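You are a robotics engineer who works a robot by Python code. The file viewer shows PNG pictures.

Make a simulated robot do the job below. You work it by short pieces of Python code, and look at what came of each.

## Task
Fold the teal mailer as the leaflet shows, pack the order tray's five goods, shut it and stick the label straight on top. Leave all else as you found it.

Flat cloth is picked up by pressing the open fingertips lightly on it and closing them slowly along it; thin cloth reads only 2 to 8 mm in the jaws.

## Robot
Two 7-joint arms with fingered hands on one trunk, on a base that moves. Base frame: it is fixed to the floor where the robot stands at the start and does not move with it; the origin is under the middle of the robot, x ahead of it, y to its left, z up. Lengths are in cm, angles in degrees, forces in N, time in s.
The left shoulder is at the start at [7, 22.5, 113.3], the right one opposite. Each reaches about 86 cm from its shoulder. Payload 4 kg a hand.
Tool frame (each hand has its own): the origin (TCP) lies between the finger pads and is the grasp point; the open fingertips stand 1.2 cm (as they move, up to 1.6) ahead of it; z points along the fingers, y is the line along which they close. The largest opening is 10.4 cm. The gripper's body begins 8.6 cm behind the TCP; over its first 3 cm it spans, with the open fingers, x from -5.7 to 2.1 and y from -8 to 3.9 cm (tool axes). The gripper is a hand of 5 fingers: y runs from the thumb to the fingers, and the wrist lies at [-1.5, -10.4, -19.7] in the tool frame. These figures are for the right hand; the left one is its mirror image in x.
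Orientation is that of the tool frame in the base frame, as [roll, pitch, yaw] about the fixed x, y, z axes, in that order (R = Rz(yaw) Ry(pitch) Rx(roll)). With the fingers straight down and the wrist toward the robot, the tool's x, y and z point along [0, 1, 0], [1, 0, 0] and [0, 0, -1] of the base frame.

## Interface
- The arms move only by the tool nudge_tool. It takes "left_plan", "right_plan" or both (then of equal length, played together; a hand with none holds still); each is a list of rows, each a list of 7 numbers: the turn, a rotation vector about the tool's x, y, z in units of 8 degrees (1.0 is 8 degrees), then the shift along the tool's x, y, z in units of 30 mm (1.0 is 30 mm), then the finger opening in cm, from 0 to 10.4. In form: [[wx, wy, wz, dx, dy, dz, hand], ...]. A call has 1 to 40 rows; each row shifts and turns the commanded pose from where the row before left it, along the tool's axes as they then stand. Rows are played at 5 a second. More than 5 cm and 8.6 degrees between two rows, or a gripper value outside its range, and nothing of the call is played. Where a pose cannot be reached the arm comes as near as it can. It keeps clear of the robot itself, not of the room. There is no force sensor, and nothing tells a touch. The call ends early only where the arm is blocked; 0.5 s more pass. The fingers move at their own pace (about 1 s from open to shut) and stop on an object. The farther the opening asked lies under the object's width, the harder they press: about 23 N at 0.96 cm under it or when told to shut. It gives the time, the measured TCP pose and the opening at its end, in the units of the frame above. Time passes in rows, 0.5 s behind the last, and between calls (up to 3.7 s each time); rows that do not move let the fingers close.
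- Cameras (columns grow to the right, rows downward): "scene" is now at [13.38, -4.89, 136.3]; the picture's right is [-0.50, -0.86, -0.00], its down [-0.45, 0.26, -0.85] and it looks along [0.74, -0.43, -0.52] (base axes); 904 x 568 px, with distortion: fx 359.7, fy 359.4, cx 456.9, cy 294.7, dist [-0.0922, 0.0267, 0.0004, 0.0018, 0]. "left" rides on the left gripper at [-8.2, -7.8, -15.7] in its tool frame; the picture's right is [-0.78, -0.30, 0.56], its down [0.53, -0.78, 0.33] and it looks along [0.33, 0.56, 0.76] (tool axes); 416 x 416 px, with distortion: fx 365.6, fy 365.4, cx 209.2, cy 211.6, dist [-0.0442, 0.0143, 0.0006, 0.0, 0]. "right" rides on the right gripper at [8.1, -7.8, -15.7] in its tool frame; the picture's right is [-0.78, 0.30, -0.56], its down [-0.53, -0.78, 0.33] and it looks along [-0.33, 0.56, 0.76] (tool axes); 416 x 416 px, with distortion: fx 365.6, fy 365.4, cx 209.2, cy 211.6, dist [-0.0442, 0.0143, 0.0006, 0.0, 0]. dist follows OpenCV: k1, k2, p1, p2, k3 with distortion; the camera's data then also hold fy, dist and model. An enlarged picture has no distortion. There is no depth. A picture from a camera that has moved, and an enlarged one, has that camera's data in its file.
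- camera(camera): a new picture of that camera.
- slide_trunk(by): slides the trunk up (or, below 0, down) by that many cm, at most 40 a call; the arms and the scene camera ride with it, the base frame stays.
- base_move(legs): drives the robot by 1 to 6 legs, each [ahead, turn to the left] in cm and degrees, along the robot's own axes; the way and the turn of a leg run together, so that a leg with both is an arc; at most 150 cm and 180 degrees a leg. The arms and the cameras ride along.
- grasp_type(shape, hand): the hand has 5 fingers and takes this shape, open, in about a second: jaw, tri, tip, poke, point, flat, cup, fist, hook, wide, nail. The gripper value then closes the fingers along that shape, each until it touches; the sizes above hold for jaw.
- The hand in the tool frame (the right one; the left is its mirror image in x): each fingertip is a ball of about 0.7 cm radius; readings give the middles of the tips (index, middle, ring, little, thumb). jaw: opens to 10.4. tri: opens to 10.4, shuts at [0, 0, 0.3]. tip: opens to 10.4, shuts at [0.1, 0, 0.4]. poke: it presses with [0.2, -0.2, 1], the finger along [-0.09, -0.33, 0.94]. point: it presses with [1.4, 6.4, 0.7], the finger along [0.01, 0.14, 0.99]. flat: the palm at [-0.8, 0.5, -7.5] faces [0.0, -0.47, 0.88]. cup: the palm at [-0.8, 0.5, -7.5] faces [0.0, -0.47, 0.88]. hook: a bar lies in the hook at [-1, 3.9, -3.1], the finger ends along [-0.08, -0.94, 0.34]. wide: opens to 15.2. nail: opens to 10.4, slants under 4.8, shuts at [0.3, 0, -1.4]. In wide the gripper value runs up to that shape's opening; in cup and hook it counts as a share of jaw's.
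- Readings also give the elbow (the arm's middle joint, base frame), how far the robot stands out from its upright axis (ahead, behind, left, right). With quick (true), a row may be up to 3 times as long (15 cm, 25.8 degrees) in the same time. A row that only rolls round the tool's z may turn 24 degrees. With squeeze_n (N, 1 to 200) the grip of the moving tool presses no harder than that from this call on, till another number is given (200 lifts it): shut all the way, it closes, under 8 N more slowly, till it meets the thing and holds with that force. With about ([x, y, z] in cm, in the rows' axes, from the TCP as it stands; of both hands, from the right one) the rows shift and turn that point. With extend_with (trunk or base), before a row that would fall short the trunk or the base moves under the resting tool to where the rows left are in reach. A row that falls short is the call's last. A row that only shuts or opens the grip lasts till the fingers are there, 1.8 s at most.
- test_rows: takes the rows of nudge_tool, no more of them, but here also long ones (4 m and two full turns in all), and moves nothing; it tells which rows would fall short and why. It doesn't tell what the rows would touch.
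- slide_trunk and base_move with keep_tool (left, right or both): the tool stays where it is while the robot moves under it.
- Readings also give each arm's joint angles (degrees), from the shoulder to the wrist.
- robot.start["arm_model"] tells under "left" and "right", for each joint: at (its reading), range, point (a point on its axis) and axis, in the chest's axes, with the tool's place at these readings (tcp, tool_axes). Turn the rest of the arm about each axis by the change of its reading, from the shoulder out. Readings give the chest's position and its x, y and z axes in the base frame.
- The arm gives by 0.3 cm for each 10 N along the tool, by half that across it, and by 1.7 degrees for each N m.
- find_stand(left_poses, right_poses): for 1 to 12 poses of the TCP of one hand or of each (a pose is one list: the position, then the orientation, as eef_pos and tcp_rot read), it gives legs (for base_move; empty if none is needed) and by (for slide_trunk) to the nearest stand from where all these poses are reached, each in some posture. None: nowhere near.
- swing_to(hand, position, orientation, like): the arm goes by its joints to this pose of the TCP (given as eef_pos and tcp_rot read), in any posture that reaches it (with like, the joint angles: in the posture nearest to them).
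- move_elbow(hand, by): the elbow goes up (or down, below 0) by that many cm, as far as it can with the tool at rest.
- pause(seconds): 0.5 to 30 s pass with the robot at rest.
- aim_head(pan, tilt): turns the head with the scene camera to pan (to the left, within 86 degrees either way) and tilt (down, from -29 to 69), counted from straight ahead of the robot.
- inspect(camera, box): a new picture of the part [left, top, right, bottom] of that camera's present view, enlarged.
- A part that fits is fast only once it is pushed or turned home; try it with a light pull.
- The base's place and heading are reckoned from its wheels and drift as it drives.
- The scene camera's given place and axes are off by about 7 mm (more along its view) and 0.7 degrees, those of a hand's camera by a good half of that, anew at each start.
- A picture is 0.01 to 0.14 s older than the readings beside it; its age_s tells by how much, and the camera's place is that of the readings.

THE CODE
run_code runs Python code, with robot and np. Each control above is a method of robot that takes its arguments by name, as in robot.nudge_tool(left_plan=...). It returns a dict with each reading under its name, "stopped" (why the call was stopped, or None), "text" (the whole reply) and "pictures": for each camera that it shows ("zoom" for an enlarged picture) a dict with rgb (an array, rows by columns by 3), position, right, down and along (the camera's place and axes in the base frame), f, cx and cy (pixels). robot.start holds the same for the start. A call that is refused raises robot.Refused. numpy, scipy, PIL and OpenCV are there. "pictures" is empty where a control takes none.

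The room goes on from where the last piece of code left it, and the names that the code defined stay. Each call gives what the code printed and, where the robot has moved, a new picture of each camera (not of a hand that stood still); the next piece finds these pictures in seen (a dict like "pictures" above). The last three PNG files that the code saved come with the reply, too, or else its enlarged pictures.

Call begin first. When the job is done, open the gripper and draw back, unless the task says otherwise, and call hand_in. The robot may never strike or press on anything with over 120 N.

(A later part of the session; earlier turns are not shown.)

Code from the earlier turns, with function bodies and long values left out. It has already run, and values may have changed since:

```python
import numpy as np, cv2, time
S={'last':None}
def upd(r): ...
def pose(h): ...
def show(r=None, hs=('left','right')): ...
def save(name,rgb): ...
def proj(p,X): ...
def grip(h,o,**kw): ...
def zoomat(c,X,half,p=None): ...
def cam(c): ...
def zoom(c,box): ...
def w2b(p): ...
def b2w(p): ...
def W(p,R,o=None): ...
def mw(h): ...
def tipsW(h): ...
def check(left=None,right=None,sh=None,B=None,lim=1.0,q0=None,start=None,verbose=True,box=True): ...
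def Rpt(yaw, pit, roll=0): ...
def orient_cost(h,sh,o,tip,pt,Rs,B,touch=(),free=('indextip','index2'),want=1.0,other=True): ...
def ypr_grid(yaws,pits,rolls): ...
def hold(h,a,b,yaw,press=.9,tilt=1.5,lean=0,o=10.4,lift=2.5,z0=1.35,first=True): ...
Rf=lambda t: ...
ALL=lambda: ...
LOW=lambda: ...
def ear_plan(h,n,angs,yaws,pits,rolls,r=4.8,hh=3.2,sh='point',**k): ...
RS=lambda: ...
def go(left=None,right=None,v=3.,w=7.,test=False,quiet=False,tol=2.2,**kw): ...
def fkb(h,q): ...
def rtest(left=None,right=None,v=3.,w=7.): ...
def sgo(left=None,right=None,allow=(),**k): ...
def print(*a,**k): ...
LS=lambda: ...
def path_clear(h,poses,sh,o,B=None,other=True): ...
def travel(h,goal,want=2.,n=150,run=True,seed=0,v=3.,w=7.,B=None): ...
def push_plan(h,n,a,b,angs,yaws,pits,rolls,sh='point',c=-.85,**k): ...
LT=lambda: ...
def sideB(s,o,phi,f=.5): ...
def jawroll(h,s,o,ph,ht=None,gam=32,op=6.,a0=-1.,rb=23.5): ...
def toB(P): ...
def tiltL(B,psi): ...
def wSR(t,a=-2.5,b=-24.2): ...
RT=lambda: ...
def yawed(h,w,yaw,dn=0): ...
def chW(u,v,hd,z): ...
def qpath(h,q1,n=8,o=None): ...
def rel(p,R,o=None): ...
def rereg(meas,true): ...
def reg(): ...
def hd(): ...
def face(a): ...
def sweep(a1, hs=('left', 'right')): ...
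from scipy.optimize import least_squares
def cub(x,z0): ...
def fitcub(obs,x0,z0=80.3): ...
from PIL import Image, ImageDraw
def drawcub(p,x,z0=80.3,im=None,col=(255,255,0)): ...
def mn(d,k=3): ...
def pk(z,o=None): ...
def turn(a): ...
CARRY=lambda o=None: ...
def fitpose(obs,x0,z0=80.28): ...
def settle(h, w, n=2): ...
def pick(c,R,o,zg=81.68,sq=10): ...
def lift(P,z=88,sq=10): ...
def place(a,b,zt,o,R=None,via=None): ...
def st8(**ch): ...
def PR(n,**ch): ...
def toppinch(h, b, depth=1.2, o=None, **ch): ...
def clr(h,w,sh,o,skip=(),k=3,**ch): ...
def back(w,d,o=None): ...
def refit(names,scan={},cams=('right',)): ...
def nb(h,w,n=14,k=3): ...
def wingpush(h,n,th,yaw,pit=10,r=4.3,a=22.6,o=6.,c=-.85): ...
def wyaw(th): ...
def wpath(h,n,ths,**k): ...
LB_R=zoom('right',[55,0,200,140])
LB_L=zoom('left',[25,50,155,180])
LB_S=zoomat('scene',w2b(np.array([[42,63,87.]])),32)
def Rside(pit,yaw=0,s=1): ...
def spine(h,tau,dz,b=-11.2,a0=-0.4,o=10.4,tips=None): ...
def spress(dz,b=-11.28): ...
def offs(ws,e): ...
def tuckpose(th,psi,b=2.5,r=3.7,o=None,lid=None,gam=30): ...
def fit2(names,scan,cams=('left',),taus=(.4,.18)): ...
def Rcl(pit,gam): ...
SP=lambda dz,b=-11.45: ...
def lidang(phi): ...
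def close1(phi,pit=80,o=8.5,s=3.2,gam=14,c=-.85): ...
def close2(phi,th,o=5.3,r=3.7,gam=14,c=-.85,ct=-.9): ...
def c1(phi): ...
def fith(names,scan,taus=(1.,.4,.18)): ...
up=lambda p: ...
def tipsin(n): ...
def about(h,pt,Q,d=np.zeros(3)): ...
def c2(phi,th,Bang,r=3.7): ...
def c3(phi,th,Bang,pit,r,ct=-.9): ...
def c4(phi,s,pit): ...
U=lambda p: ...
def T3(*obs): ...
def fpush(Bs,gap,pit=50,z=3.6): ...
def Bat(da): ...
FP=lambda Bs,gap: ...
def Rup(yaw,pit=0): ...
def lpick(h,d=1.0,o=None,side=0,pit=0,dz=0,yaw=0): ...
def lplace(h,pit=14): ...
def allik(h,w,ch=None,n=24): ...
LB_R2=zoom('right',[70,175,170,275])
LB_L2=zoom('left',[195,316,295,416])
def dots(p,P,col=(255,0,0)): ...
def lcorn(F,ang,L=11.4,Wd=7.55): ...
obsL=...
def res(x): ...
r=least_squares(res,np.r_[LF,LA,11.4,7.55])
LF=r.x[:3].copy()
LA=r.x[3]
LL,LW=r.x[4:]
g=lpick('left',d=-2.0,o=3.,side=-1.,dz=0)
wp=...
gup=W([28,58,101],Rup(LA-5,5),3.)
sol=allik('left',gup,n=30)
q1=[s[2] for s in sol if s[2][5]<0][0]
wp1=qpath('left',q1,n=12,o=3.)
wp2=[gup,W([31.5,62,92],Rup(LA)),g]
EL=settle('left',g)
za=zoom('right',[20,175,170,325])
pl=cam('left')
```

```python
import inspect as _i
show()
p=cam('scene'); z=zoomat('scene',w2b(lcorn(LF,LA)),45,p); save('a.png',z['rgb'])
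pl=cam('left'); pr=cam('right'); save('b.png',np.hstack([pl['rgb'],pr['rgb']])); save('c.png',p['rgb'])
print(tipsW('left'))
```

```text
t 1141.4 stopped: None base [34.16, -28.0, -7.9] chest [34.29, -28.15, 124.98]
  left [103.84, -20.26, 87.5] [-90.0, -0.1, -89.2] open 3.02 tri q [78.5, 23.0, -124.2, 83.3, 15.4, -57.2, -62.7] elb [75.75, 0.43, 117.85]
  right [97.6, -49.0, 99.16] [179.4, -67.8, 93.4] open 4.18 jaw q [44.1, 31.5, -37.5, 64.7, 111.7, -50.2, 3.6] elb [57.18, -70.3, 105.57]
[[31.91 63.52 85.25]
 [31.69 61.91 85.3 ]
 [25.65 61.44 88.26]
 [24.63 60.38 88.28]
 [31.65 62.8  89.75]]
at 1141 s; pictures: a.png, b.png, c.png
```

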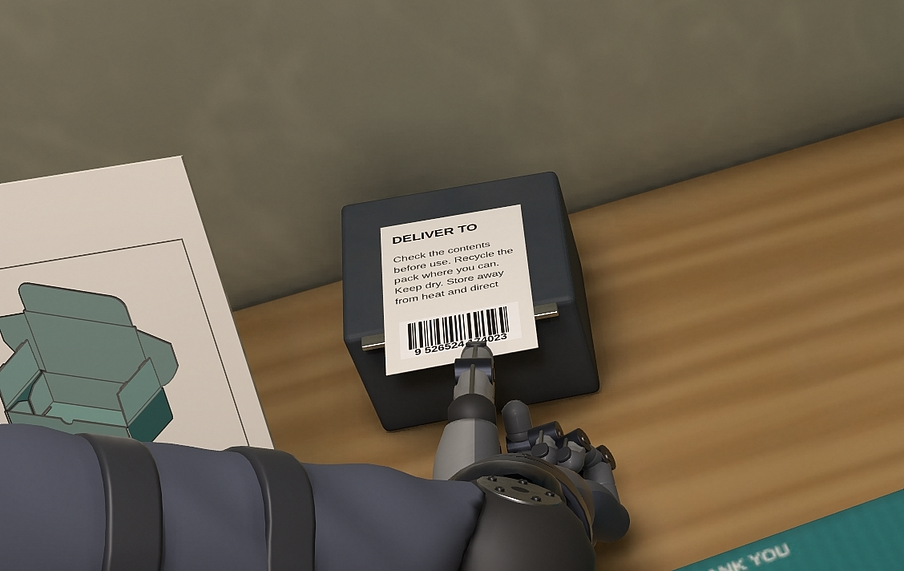

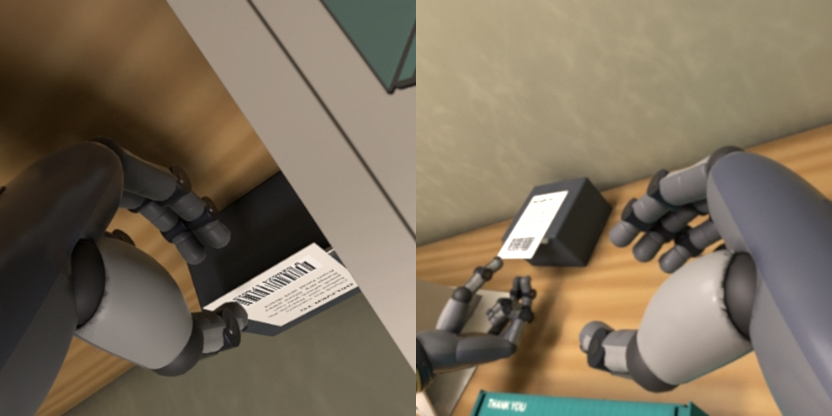

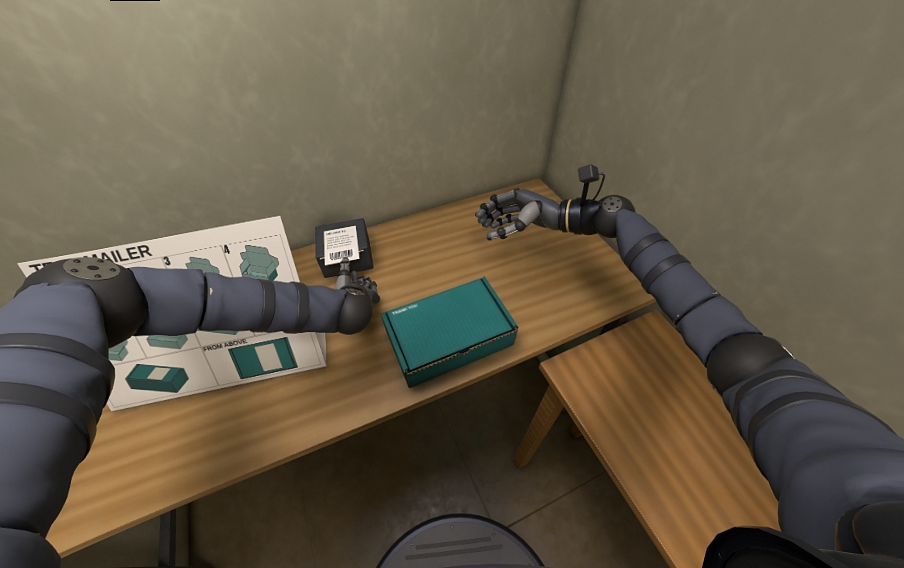

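```python
z=zoom('scene',[105,325,330,415]); save('a.png',z['rgb'])
for d in (0.,0.5,1.0,1.3):
    g=lpick('left',d=d,o=3.,side=-1.); print(d,clr('left',g,'tri',3.,k=4),clr('left',g,'tri',0.,k=4))
```

```text
0.0 [(2.2, 'leaflet', 'camera'), (2.4, 'printer', 'middletip'), (2.5, 'table', 'middle1'), (3.5, 'oL', 'palm')] [(2.2, 'leaflet', 'camera'), (2.4, 'printer', 'indextip'), (3.3, 'table', 'middle1'), (3.5, 'oL', 'palm')]
0.5 [(1.7, 'leaflet', 'camera'), (1.9, 'printer', 'middletip'), (2.5, 'table', 'middle1'), (3.9, 'oL', 'palm')] [(1.7, 'leaflet', 'camera'), (1.9, 'printer', 'indextip'), (3.3, 'table', 'middle1'), (3.9, 'oL', 'palm')]
1.0 [(1.3, 'leaflet', 'camera'), (1.4, 'printer', 'middletip'), (2.5, 'table', 'middle1'), (4.3, 'oL', 'palm')] [(1.3, 'leaflet', 'camera'), (1.4, 'printer', 'indextip'), (3.3, 'table', 'middle1'), (4.3, 'oL', 'palm')]
1.3 [(1.0, 'leaflet', 'camera'), (1.1, 'printer', 'middletip'), (2.5, 'table', 'middle1'), (4.6, 'oL', 'palm')] [(1.0, 'leaflet', 'camera'), (1.1, 'printer', 'indextip'), (3.3, 'table', 'middle1'), (4.6, 'oL', 'palm')]
at 1141 s; pictures: a.png
```

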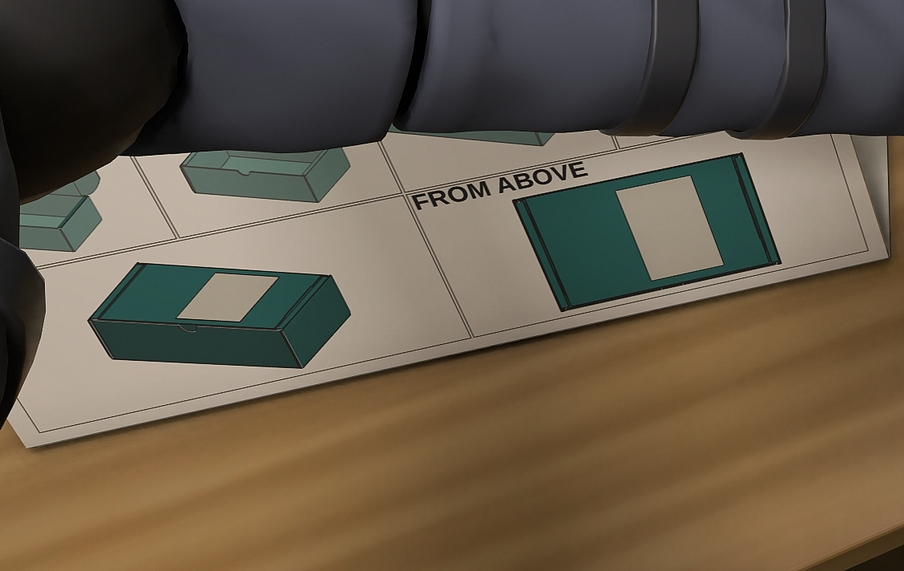

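```python
g=lpick('left',d=1.05,o=3.,side=-1.)
gg=(g[0]+EL,g[1],3.)
sgo(left=gg,v=1.0,allow=('leaflet','printer'))
print(tipsW('left'), mw('left')[0], pose('left')[0]-g[0])
p=cam('scene'); z=zoomat('scene',w2b(lcorn(LF,LA)),45,p); save('a.png',z['rgb'])
pl=cam('left'); pr=cam('right'); zr=zoomat('right',w2b(lcorn(LF,LA)),45,pr); save('b.png',zr['rgb']); save('c.png',pl['rgb'])
```

```text
chk left n 2 ikerr 0.0 margin 23 {'printer': (1.3, 'middletip', 1), 'leaflet': (1.2, 'camera', 1)}
  left at [106.91 -20.27  87.51] err [-0.05 -0.22 -0.02] rot [-0.1   0.1  -0.07] op 3.02
[[34.91 62.92 85.26]
 [34.69 61.31 85.31]
 [28.66 60.83 88.28]
 [27.65 59.77 88.3 ]
 [34.67 62.2  89.76]] [34.46 62.23 87.51] [ 0.02 -0.09  0.  ]
at 1143 s; pictures: scene, left, a.png, b.png, c.png
```

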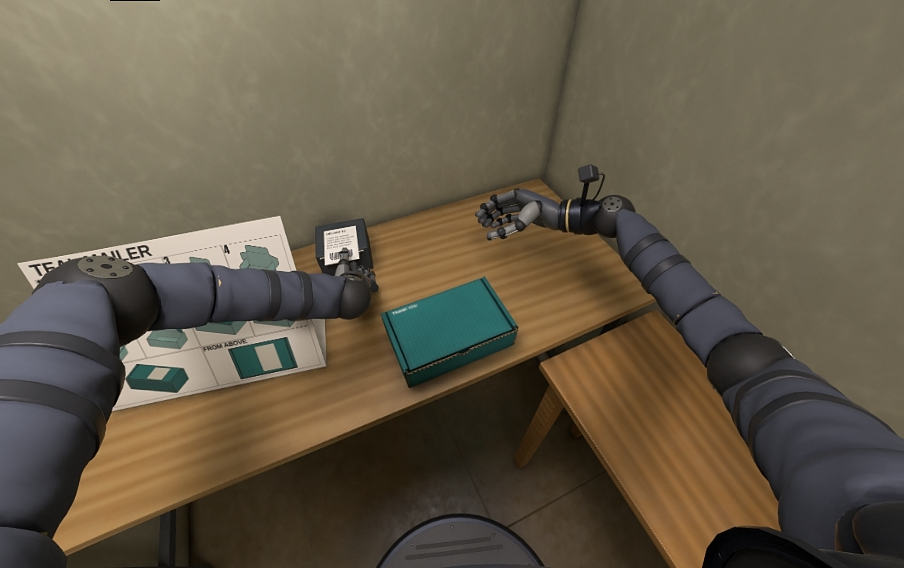

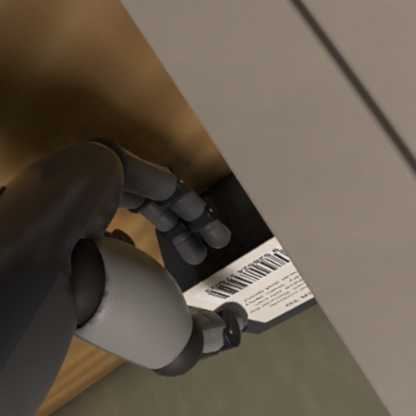

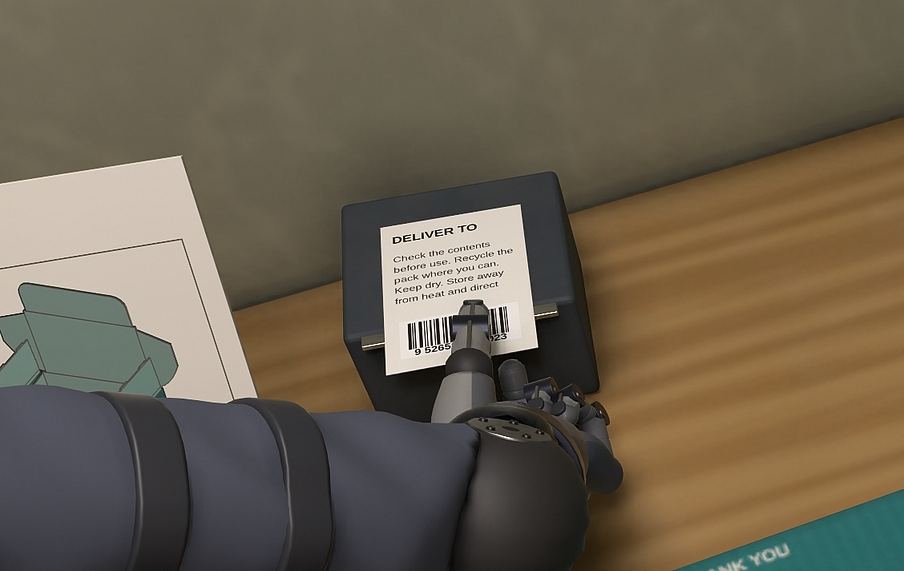

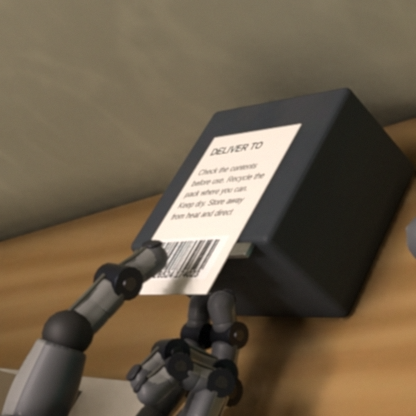

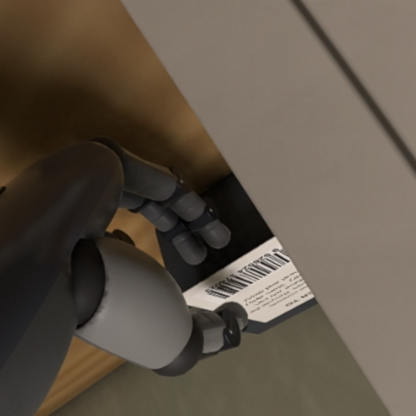

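```python
grip('left',0.8,squeeze_n=6)
print(tipsW('left'), S['last']['left_gripper'] if 'left_gripper' in S['last'] else '')
p=cam('scene'); z=zoomat('scene',w2b(lcorn(LF,LA)),25,p); save('a.png',z['rgb'])
pl=cam('left'); pr=cam('right'); zr=zoomat('right',w2b(lcorn(LF,LA)),35,pr); save('b.png',zr['rgb']); zl=zoomat('left',w2b(LF[None]),80,pl); save('c.png',zl['rgb']); show()
```

```text
left open 0.87 tips [[-0.79, 1.1, 0.38], [0.88, 1.13, 0.43], [2.52, -0.64, -5.52], [3.63, -0.77, -6.27], [-0.01, -1.15, 0.32]]
[[34.94 62.96 86.41]
 [34.7  61.31 86.38]
 [28.55 60.76 88.16]
 [27.62 59.8  88.3 ]
 [34.75 62.21 88.66]] 
t 1144.1 stopped: None base [34.16, -28.0, -7.9] chest [34.3, -28.15, 124.98]
  left [106.88, -20.25, 87.51] [-90.1, -0.1, -89.2] open 0.87 tri q [78.2, 21.1, -123.5, 76.0, 17.7, -52.1, -65.5] elb [75.96, -0.74, 117.5]
  right [97.6, -49.0, 99.16] [179.4, -67.8, 93.4] open 4.18 jaw q [44.1, 31.5, -37.5, 64.7, 111.7, -50.2, 3.6] elb [57.18, -70.3, 105.57]
at 1144 s; pictures: scene, left, a.png, b.png, c.png
```

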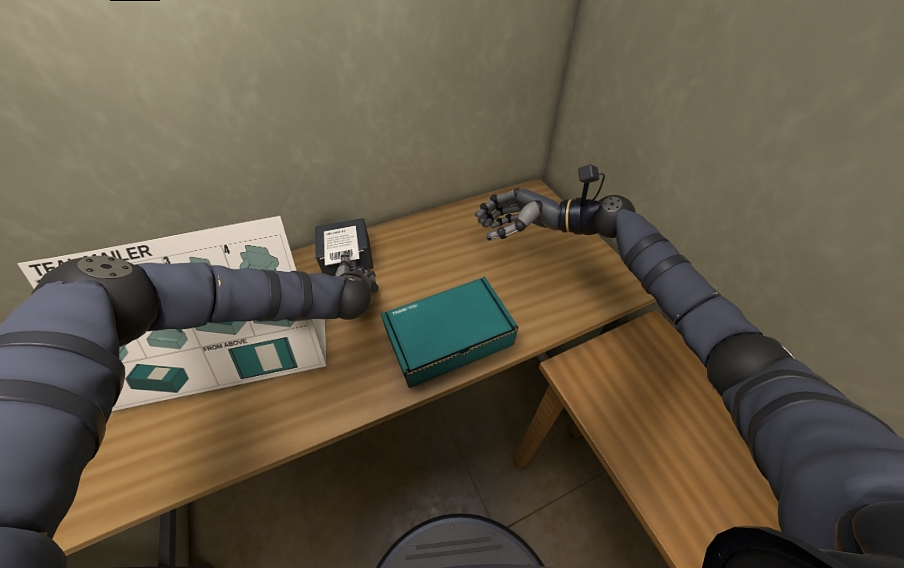

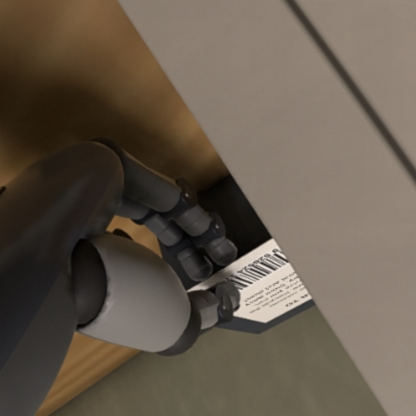

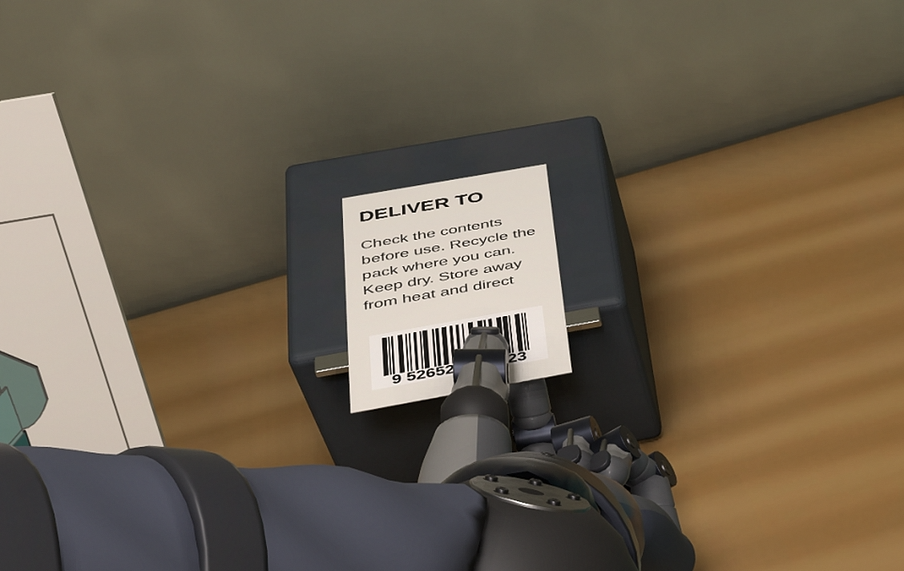

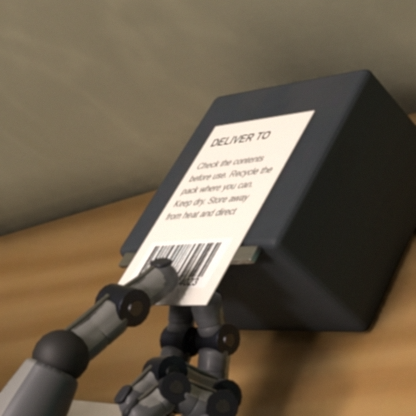

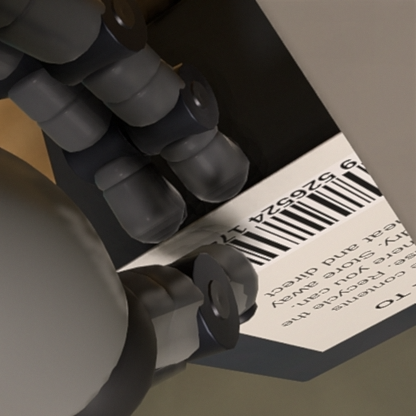

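```python
C=lcorn(LF,LA,LL,LW); E=np.array([C[2]+(C[3]-C[2])*t for t in np.linspace(0,1,16)])
zl=zoomat('left',w2b(LF[None]),60); zr=zoomat('right',w2b(LF[None]),35)
def ov(z):
    im=dots(z,np.r_[E,C]); z2=dict(z); z2['rgb']=im; return dots(z2,tipsW('left')[[0,1,4]],(0,255,0))
save('a.png',np.array(Image.fromarray(np.hstack([ov(zl),ov(zr)])).resize((1500,750))))
z=zoomat('scene',w2b(LF[None]),22); save('b.png',ov(z))
```

```text
at 1144 s; pictures: a.png, b.png
```

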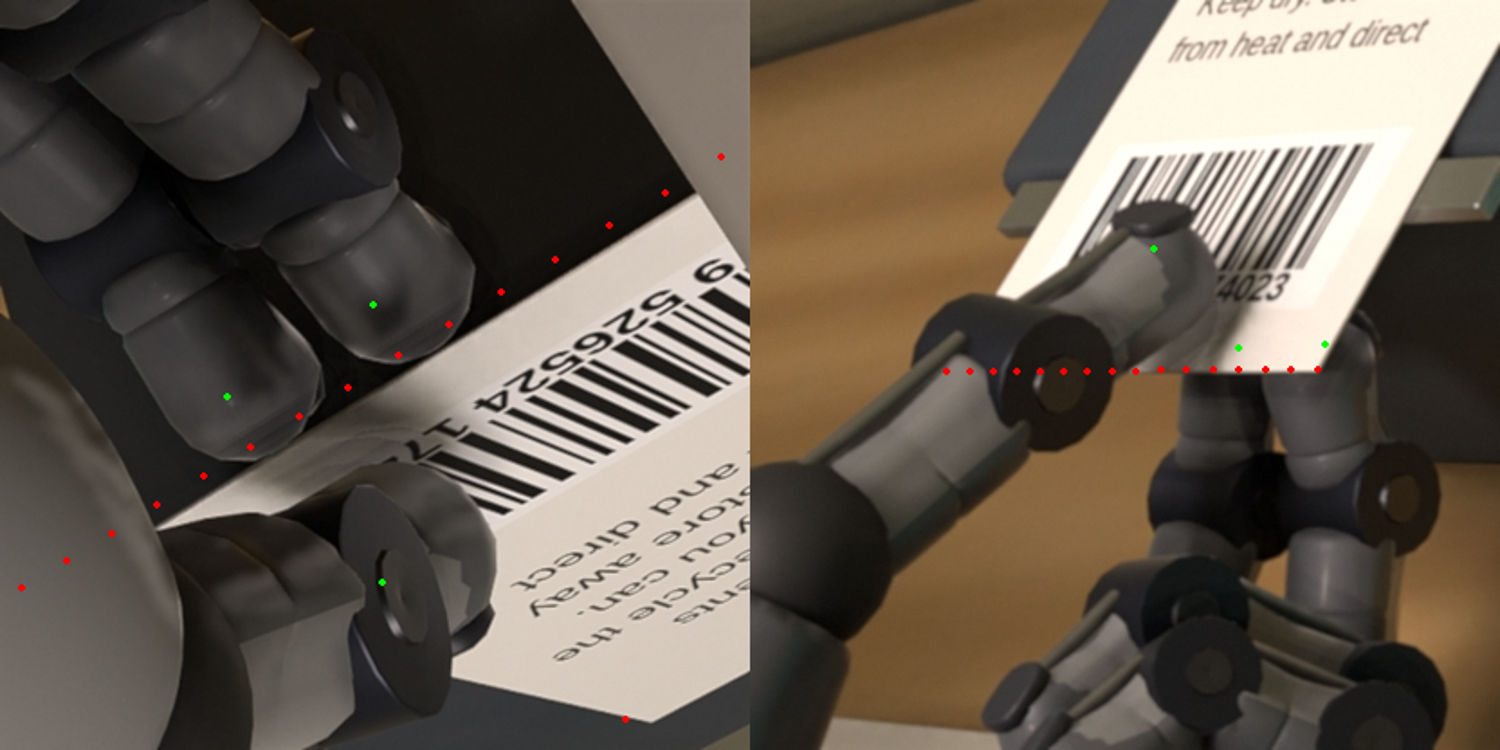

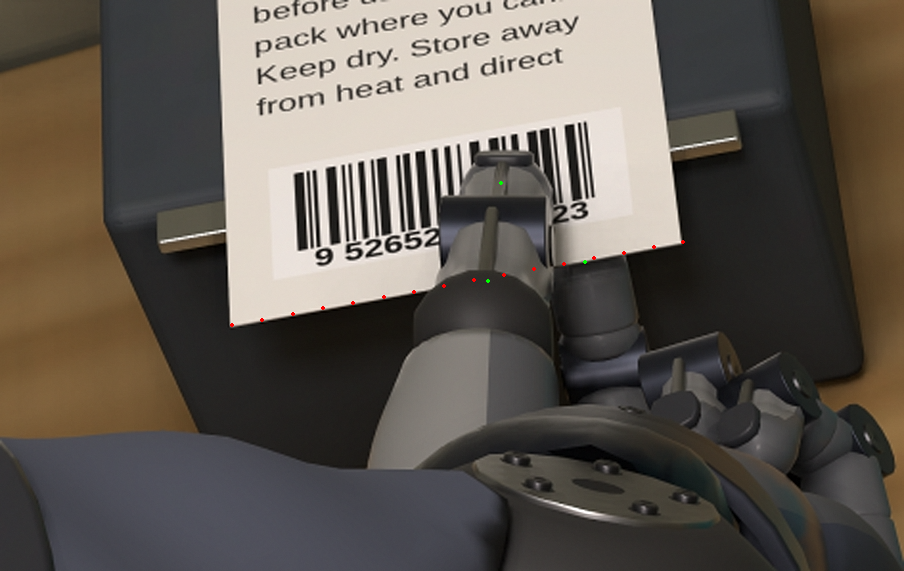

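```python
g=lpick('left',d=1.15,o=.8,side=-1.,dz=.15)
go(left=(g[0]+EL,g[1],.8),v=.5)
grip('left',0.,squeeze_n=6)
upd(robot.pause(seconds=.7)); show(hs=('left',)); print(tipsW('left'))
p=cam('scene'); z=zoomat('scene',w2b(lcorn(LF,LA)),25,p); save('a.png',dots(z,C))
zr=zoomat('right',w2b(lcorn(LF,LA)),35); zl=zoomat('left',w2b(LF[None]),80); save('b.png',np.array(Image.fromarray(np.hstack([zl['rgb'],zr['rgb']])).resize((1400,700))))
```

```text
left at [107.   -20.15  87.55] err [-0.06 -0.11 -0.13] rot [-0.1  -0.   -0.27] op 0.87
left open 0.03 tips [[-0.84, 0.63, 0.4], [0.82, 0.62, 0.26], [2.49, -0.56, -5.68], [3.58, -0.76, -6.33], [0.1, -0.55, 0.22]]
t 1146.2 stopped: None base [34.16, -28.0, -7.9] chest [34.28, -28.15, 124.98]
  left [106.99, -20.16, 87.57] [-90.0, -0.1, -89.3] open 0.03 tri q [78.3, 21.0, -123.5, 75.8, 17.9, -52.0, -65.7] elb [75.98, -0.87, 117.71]
[[35.09 63.18 87.03]
 [34.66 61.47 86.95]
 [27.83 60.98 88.24]
 [27.21 60.01 88.33]
 [34.89 62.31 88.13]]
at 1146 s; pictures: scene, left, a.png, b.png
```

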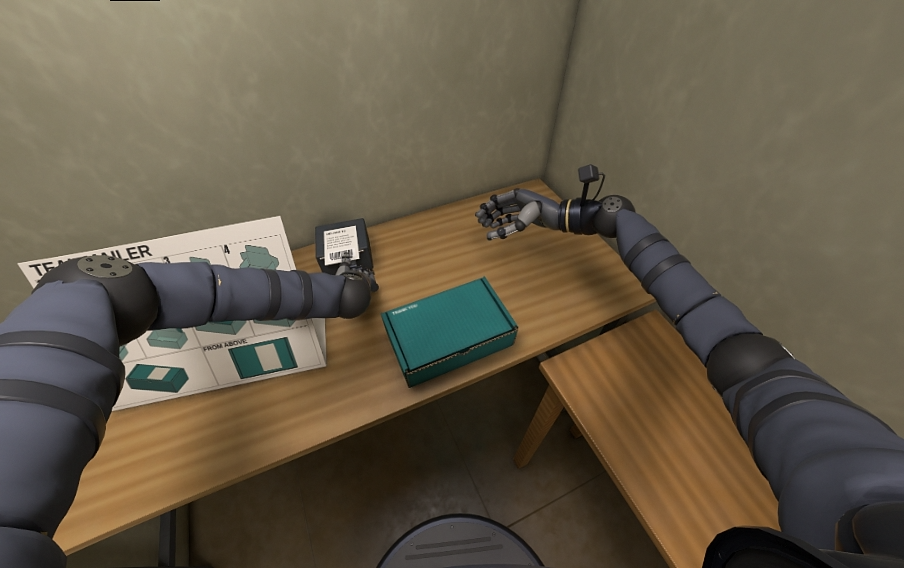

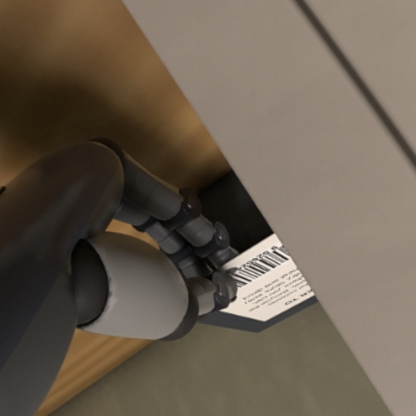

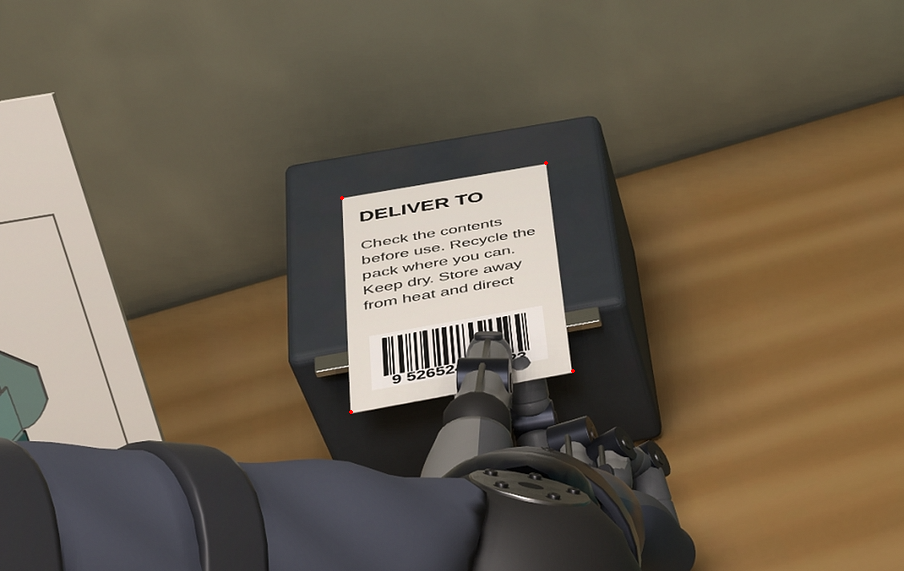

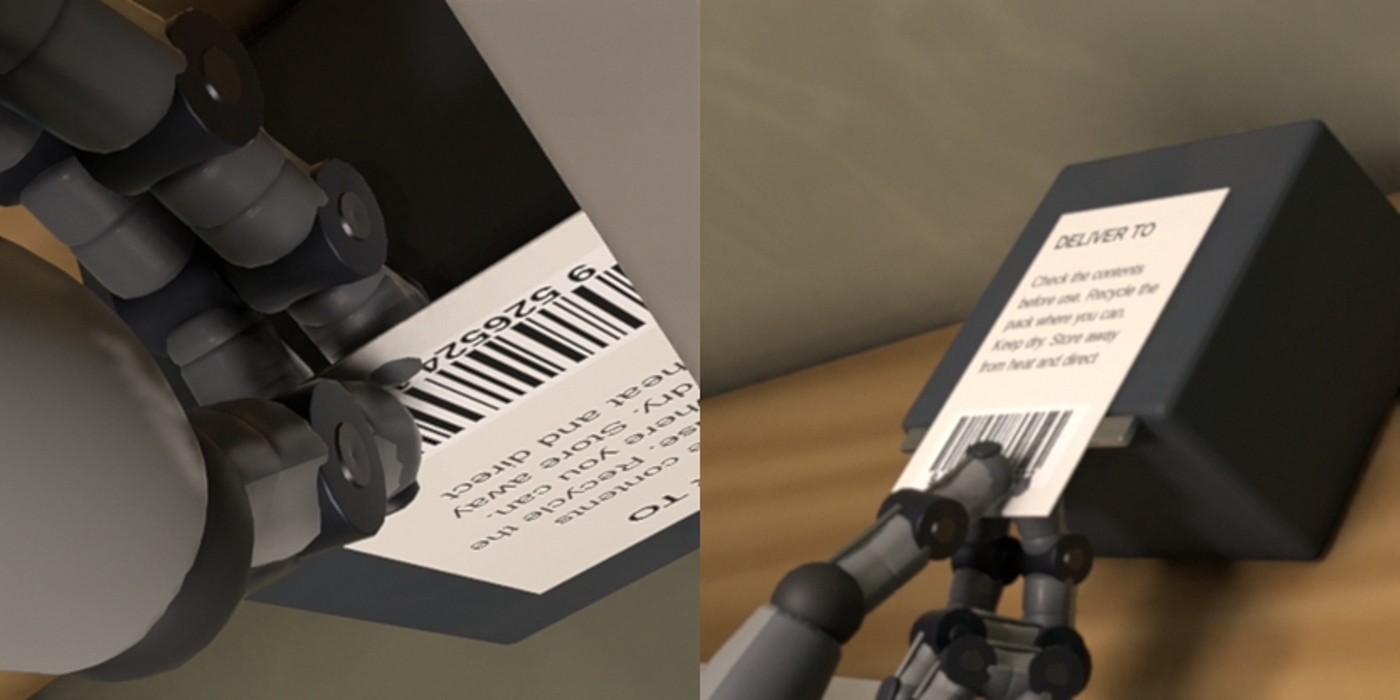

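```python
G0=mw('left'); 
g=lpick('left',d=0.85,o=0.,side=-1.,dz=.95)
go(left=(g[0]+EL,g[1],0.),v=.3)
def snap():
    show(hs=('left',)); 
    p=cam('scene'); Cc=lnow(); z=zoomat('scene',w2b(Cc),25,p); save('a.png',dots(z,Cc))
    zr=zoomat('right',w2b(Cc),35); zl=cam('left'); save('b.png',np.array(Image.fromarray(np.hstack([dots(zl,Cc),dots(zr,Cc)])).resize((1400,700))))
    return z,zr,zl
CT=(C-G0[0])@G0[1]   # label corners in tool frame
def lnow(): p,R=mw('left'); return p+CT@R.T
print(CT)
z,zr,zl=snap()
```

```text
left at [106.73 -20.27  88.32] err [-0.03 -0.22 -0.16] rot [-0.1  -0.   -0.27] op 0.03
[[-4.84  0.06 10.58]
 [ 2.77  0.07 10.62]
 [ 2.82  0.07 -0.79]
 [-4.78  0.06 -0.83]]
t 1147.2 stopped: None base [34.16, -28.0, -7.9] chest [34.3, -28.15, 124.98]
  left [106.73, -20.27, 88.32] [-90.0, -0.1, -89.3] open 0.03 tri q [79.4, 21.9, -123.3, 77.8, 18.4, -52.8, -66.1] elb [75.96, -0.39, 118.15]
at 1147 s; pictures: scene, left, a.png, b.png
```

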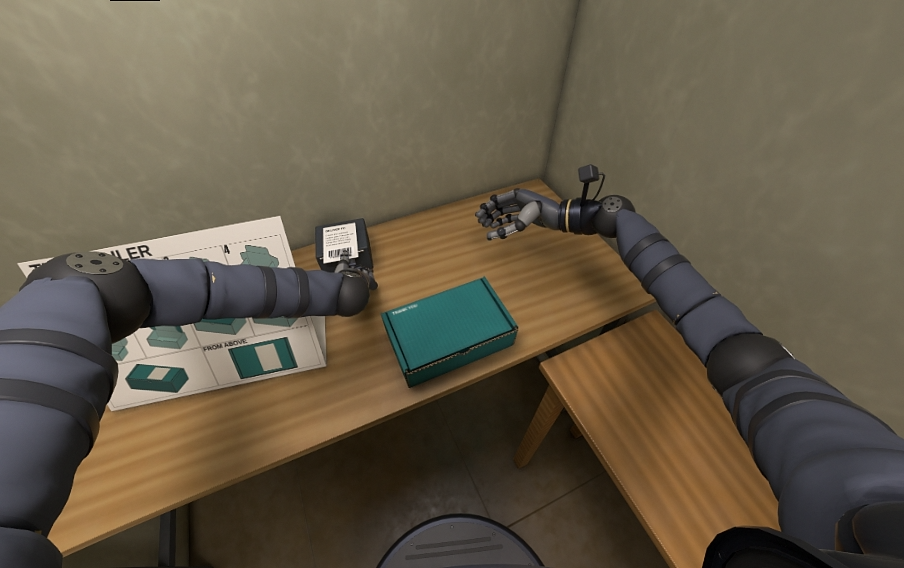

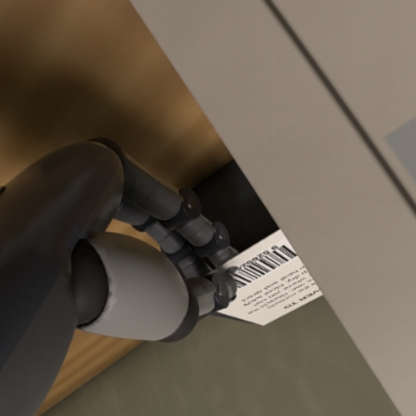

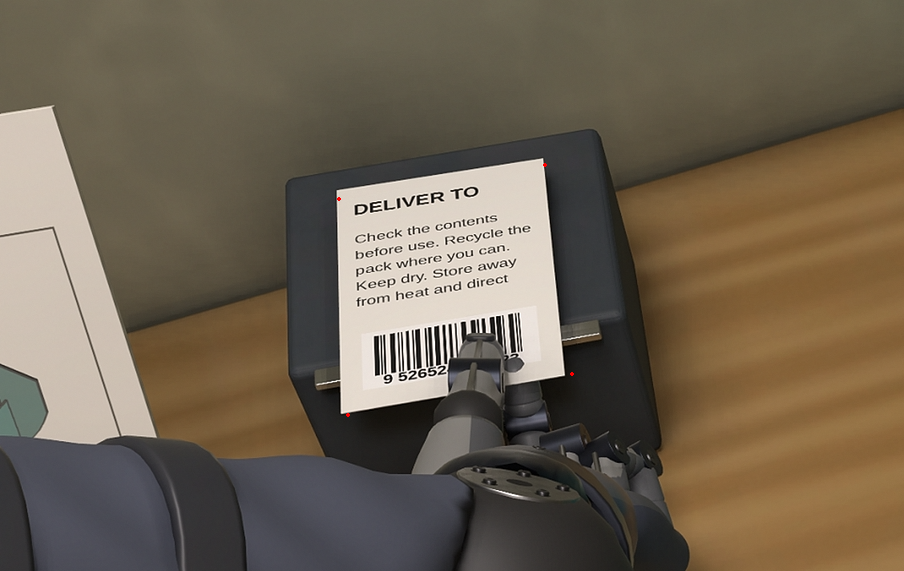

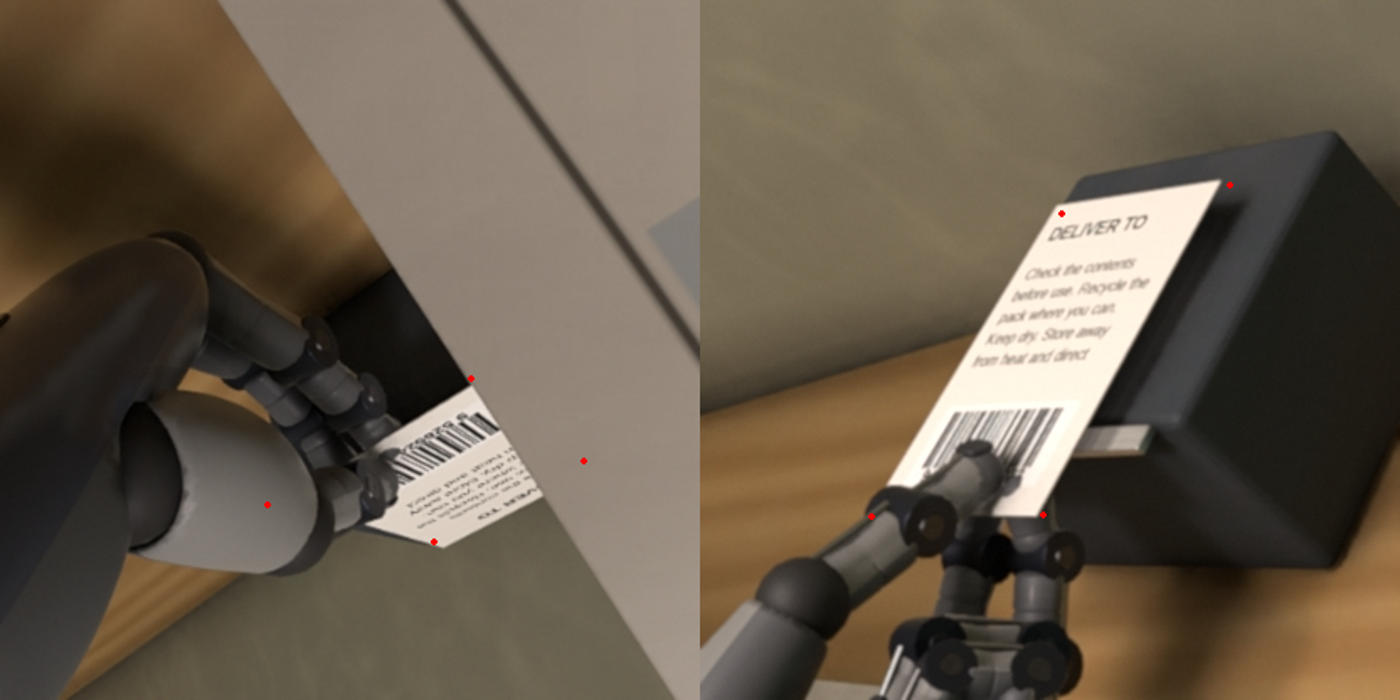

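```python
g1=lpick('left',d=-1.5,o=0.,side=-2.5,dz=4.)
g2=lpick('left',d=-7,o=0.,side=-6,dz=9.)
sgo(left=[g1,g2],v=1.2,allow=('leaflet','printer'))
z,zr,zl=snap()
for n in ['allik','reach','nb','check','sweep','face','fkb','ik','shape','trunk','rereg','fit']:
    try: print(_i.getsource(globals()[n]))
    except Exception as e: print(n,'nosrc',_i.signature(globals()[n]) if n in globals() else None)
print([j['range'] for j in robot.start['arm_model']['left']['joints']] if 'joints' in robot.start['arm_model']['left'] else robot.start['arm_model']['left'])
```

```text
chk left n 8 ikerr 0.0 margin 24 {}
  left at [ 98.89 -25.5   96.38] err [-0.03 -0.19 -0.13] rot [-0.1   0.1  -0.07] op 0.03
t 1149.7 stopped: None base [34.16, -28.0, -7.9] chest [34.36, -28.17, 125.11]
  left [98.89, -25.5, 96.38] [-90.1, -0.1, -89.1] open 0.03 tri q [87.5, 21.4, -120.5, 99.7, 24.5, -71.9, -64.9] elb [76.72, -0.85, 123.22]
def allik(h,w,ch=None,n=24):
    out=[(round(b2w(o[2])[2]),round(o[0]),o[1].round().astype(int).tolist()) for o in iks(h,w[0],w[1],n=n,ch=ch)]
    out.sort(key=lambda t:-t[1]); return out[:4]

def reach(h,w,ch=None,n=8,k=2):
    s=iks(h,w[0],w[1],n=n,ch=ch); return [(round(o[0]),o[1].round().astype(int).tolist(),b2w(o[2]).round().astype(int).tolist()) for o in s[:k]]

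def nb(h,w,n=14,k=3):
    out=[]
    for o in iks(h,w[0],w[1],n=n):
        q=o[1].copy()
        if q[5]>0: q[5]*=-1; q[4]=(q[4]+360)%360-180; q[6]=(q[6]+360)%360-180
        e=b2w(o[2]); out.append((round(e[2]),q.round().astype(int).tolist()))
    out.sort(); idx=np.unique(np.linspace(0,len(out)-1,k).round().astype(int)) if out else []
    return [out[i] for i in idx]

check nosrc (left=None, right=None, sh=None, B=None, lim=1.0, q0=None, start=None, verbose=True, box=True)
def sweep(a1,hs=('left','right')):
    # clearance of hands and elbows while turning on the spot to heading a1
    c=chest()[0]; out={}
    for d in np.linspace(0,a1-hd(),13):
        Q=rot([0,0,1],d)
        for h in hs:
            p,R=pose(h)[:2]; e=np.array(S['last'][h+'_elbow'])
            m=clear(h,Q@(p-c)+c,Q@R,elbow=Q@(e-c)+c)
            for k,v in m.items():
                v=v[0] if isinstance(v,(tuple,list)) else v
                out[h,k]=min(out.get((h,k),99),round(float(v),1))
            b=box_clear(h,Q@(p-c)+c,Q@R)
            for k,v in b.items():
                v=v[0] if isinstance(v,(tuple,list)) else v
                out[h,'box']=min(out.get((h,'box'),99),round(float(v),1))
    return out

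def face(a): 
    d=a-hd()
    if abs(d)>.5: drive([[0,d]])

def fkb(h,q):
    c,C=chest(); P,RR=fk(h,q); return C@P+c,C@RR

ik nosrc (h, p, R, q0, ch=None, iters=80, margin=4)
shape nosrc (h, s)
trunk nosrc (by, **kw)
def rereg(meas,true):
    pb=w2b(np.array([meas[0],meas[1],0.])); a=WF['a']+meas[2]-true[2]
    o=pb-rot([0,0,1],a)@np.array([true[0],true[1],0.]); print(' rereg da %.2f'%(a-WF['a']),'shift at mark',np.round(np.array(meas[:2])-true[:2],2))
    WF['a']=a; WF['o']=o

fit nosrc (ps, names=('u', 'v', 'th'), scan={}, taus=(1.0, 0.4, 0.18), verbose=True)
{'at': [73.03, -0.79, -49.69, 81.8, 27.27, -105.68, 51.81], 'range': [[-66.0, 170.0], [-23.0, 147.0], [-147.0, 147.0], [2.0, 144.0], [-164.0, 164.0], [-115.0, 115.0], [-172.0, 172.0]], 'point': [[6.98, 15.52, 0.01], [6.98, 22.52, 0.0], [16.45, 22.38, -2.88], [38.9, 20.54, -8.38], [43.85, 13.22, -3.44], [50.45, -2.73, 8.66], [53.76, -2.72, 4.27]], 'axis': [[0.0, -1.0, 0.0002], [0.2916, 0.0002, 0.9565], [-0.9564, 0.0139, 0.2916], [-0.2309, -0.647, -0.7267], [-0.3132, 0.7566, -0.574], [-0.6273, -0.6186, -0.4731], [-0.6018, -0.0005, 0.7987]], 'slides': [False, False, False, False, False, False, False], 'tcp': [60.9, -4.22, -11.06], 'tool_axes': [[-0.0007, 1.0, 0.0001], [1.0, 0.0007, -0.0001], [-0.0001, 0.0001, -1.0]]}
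at 1150 s; pictures: scene, left, a.png, b.png
```

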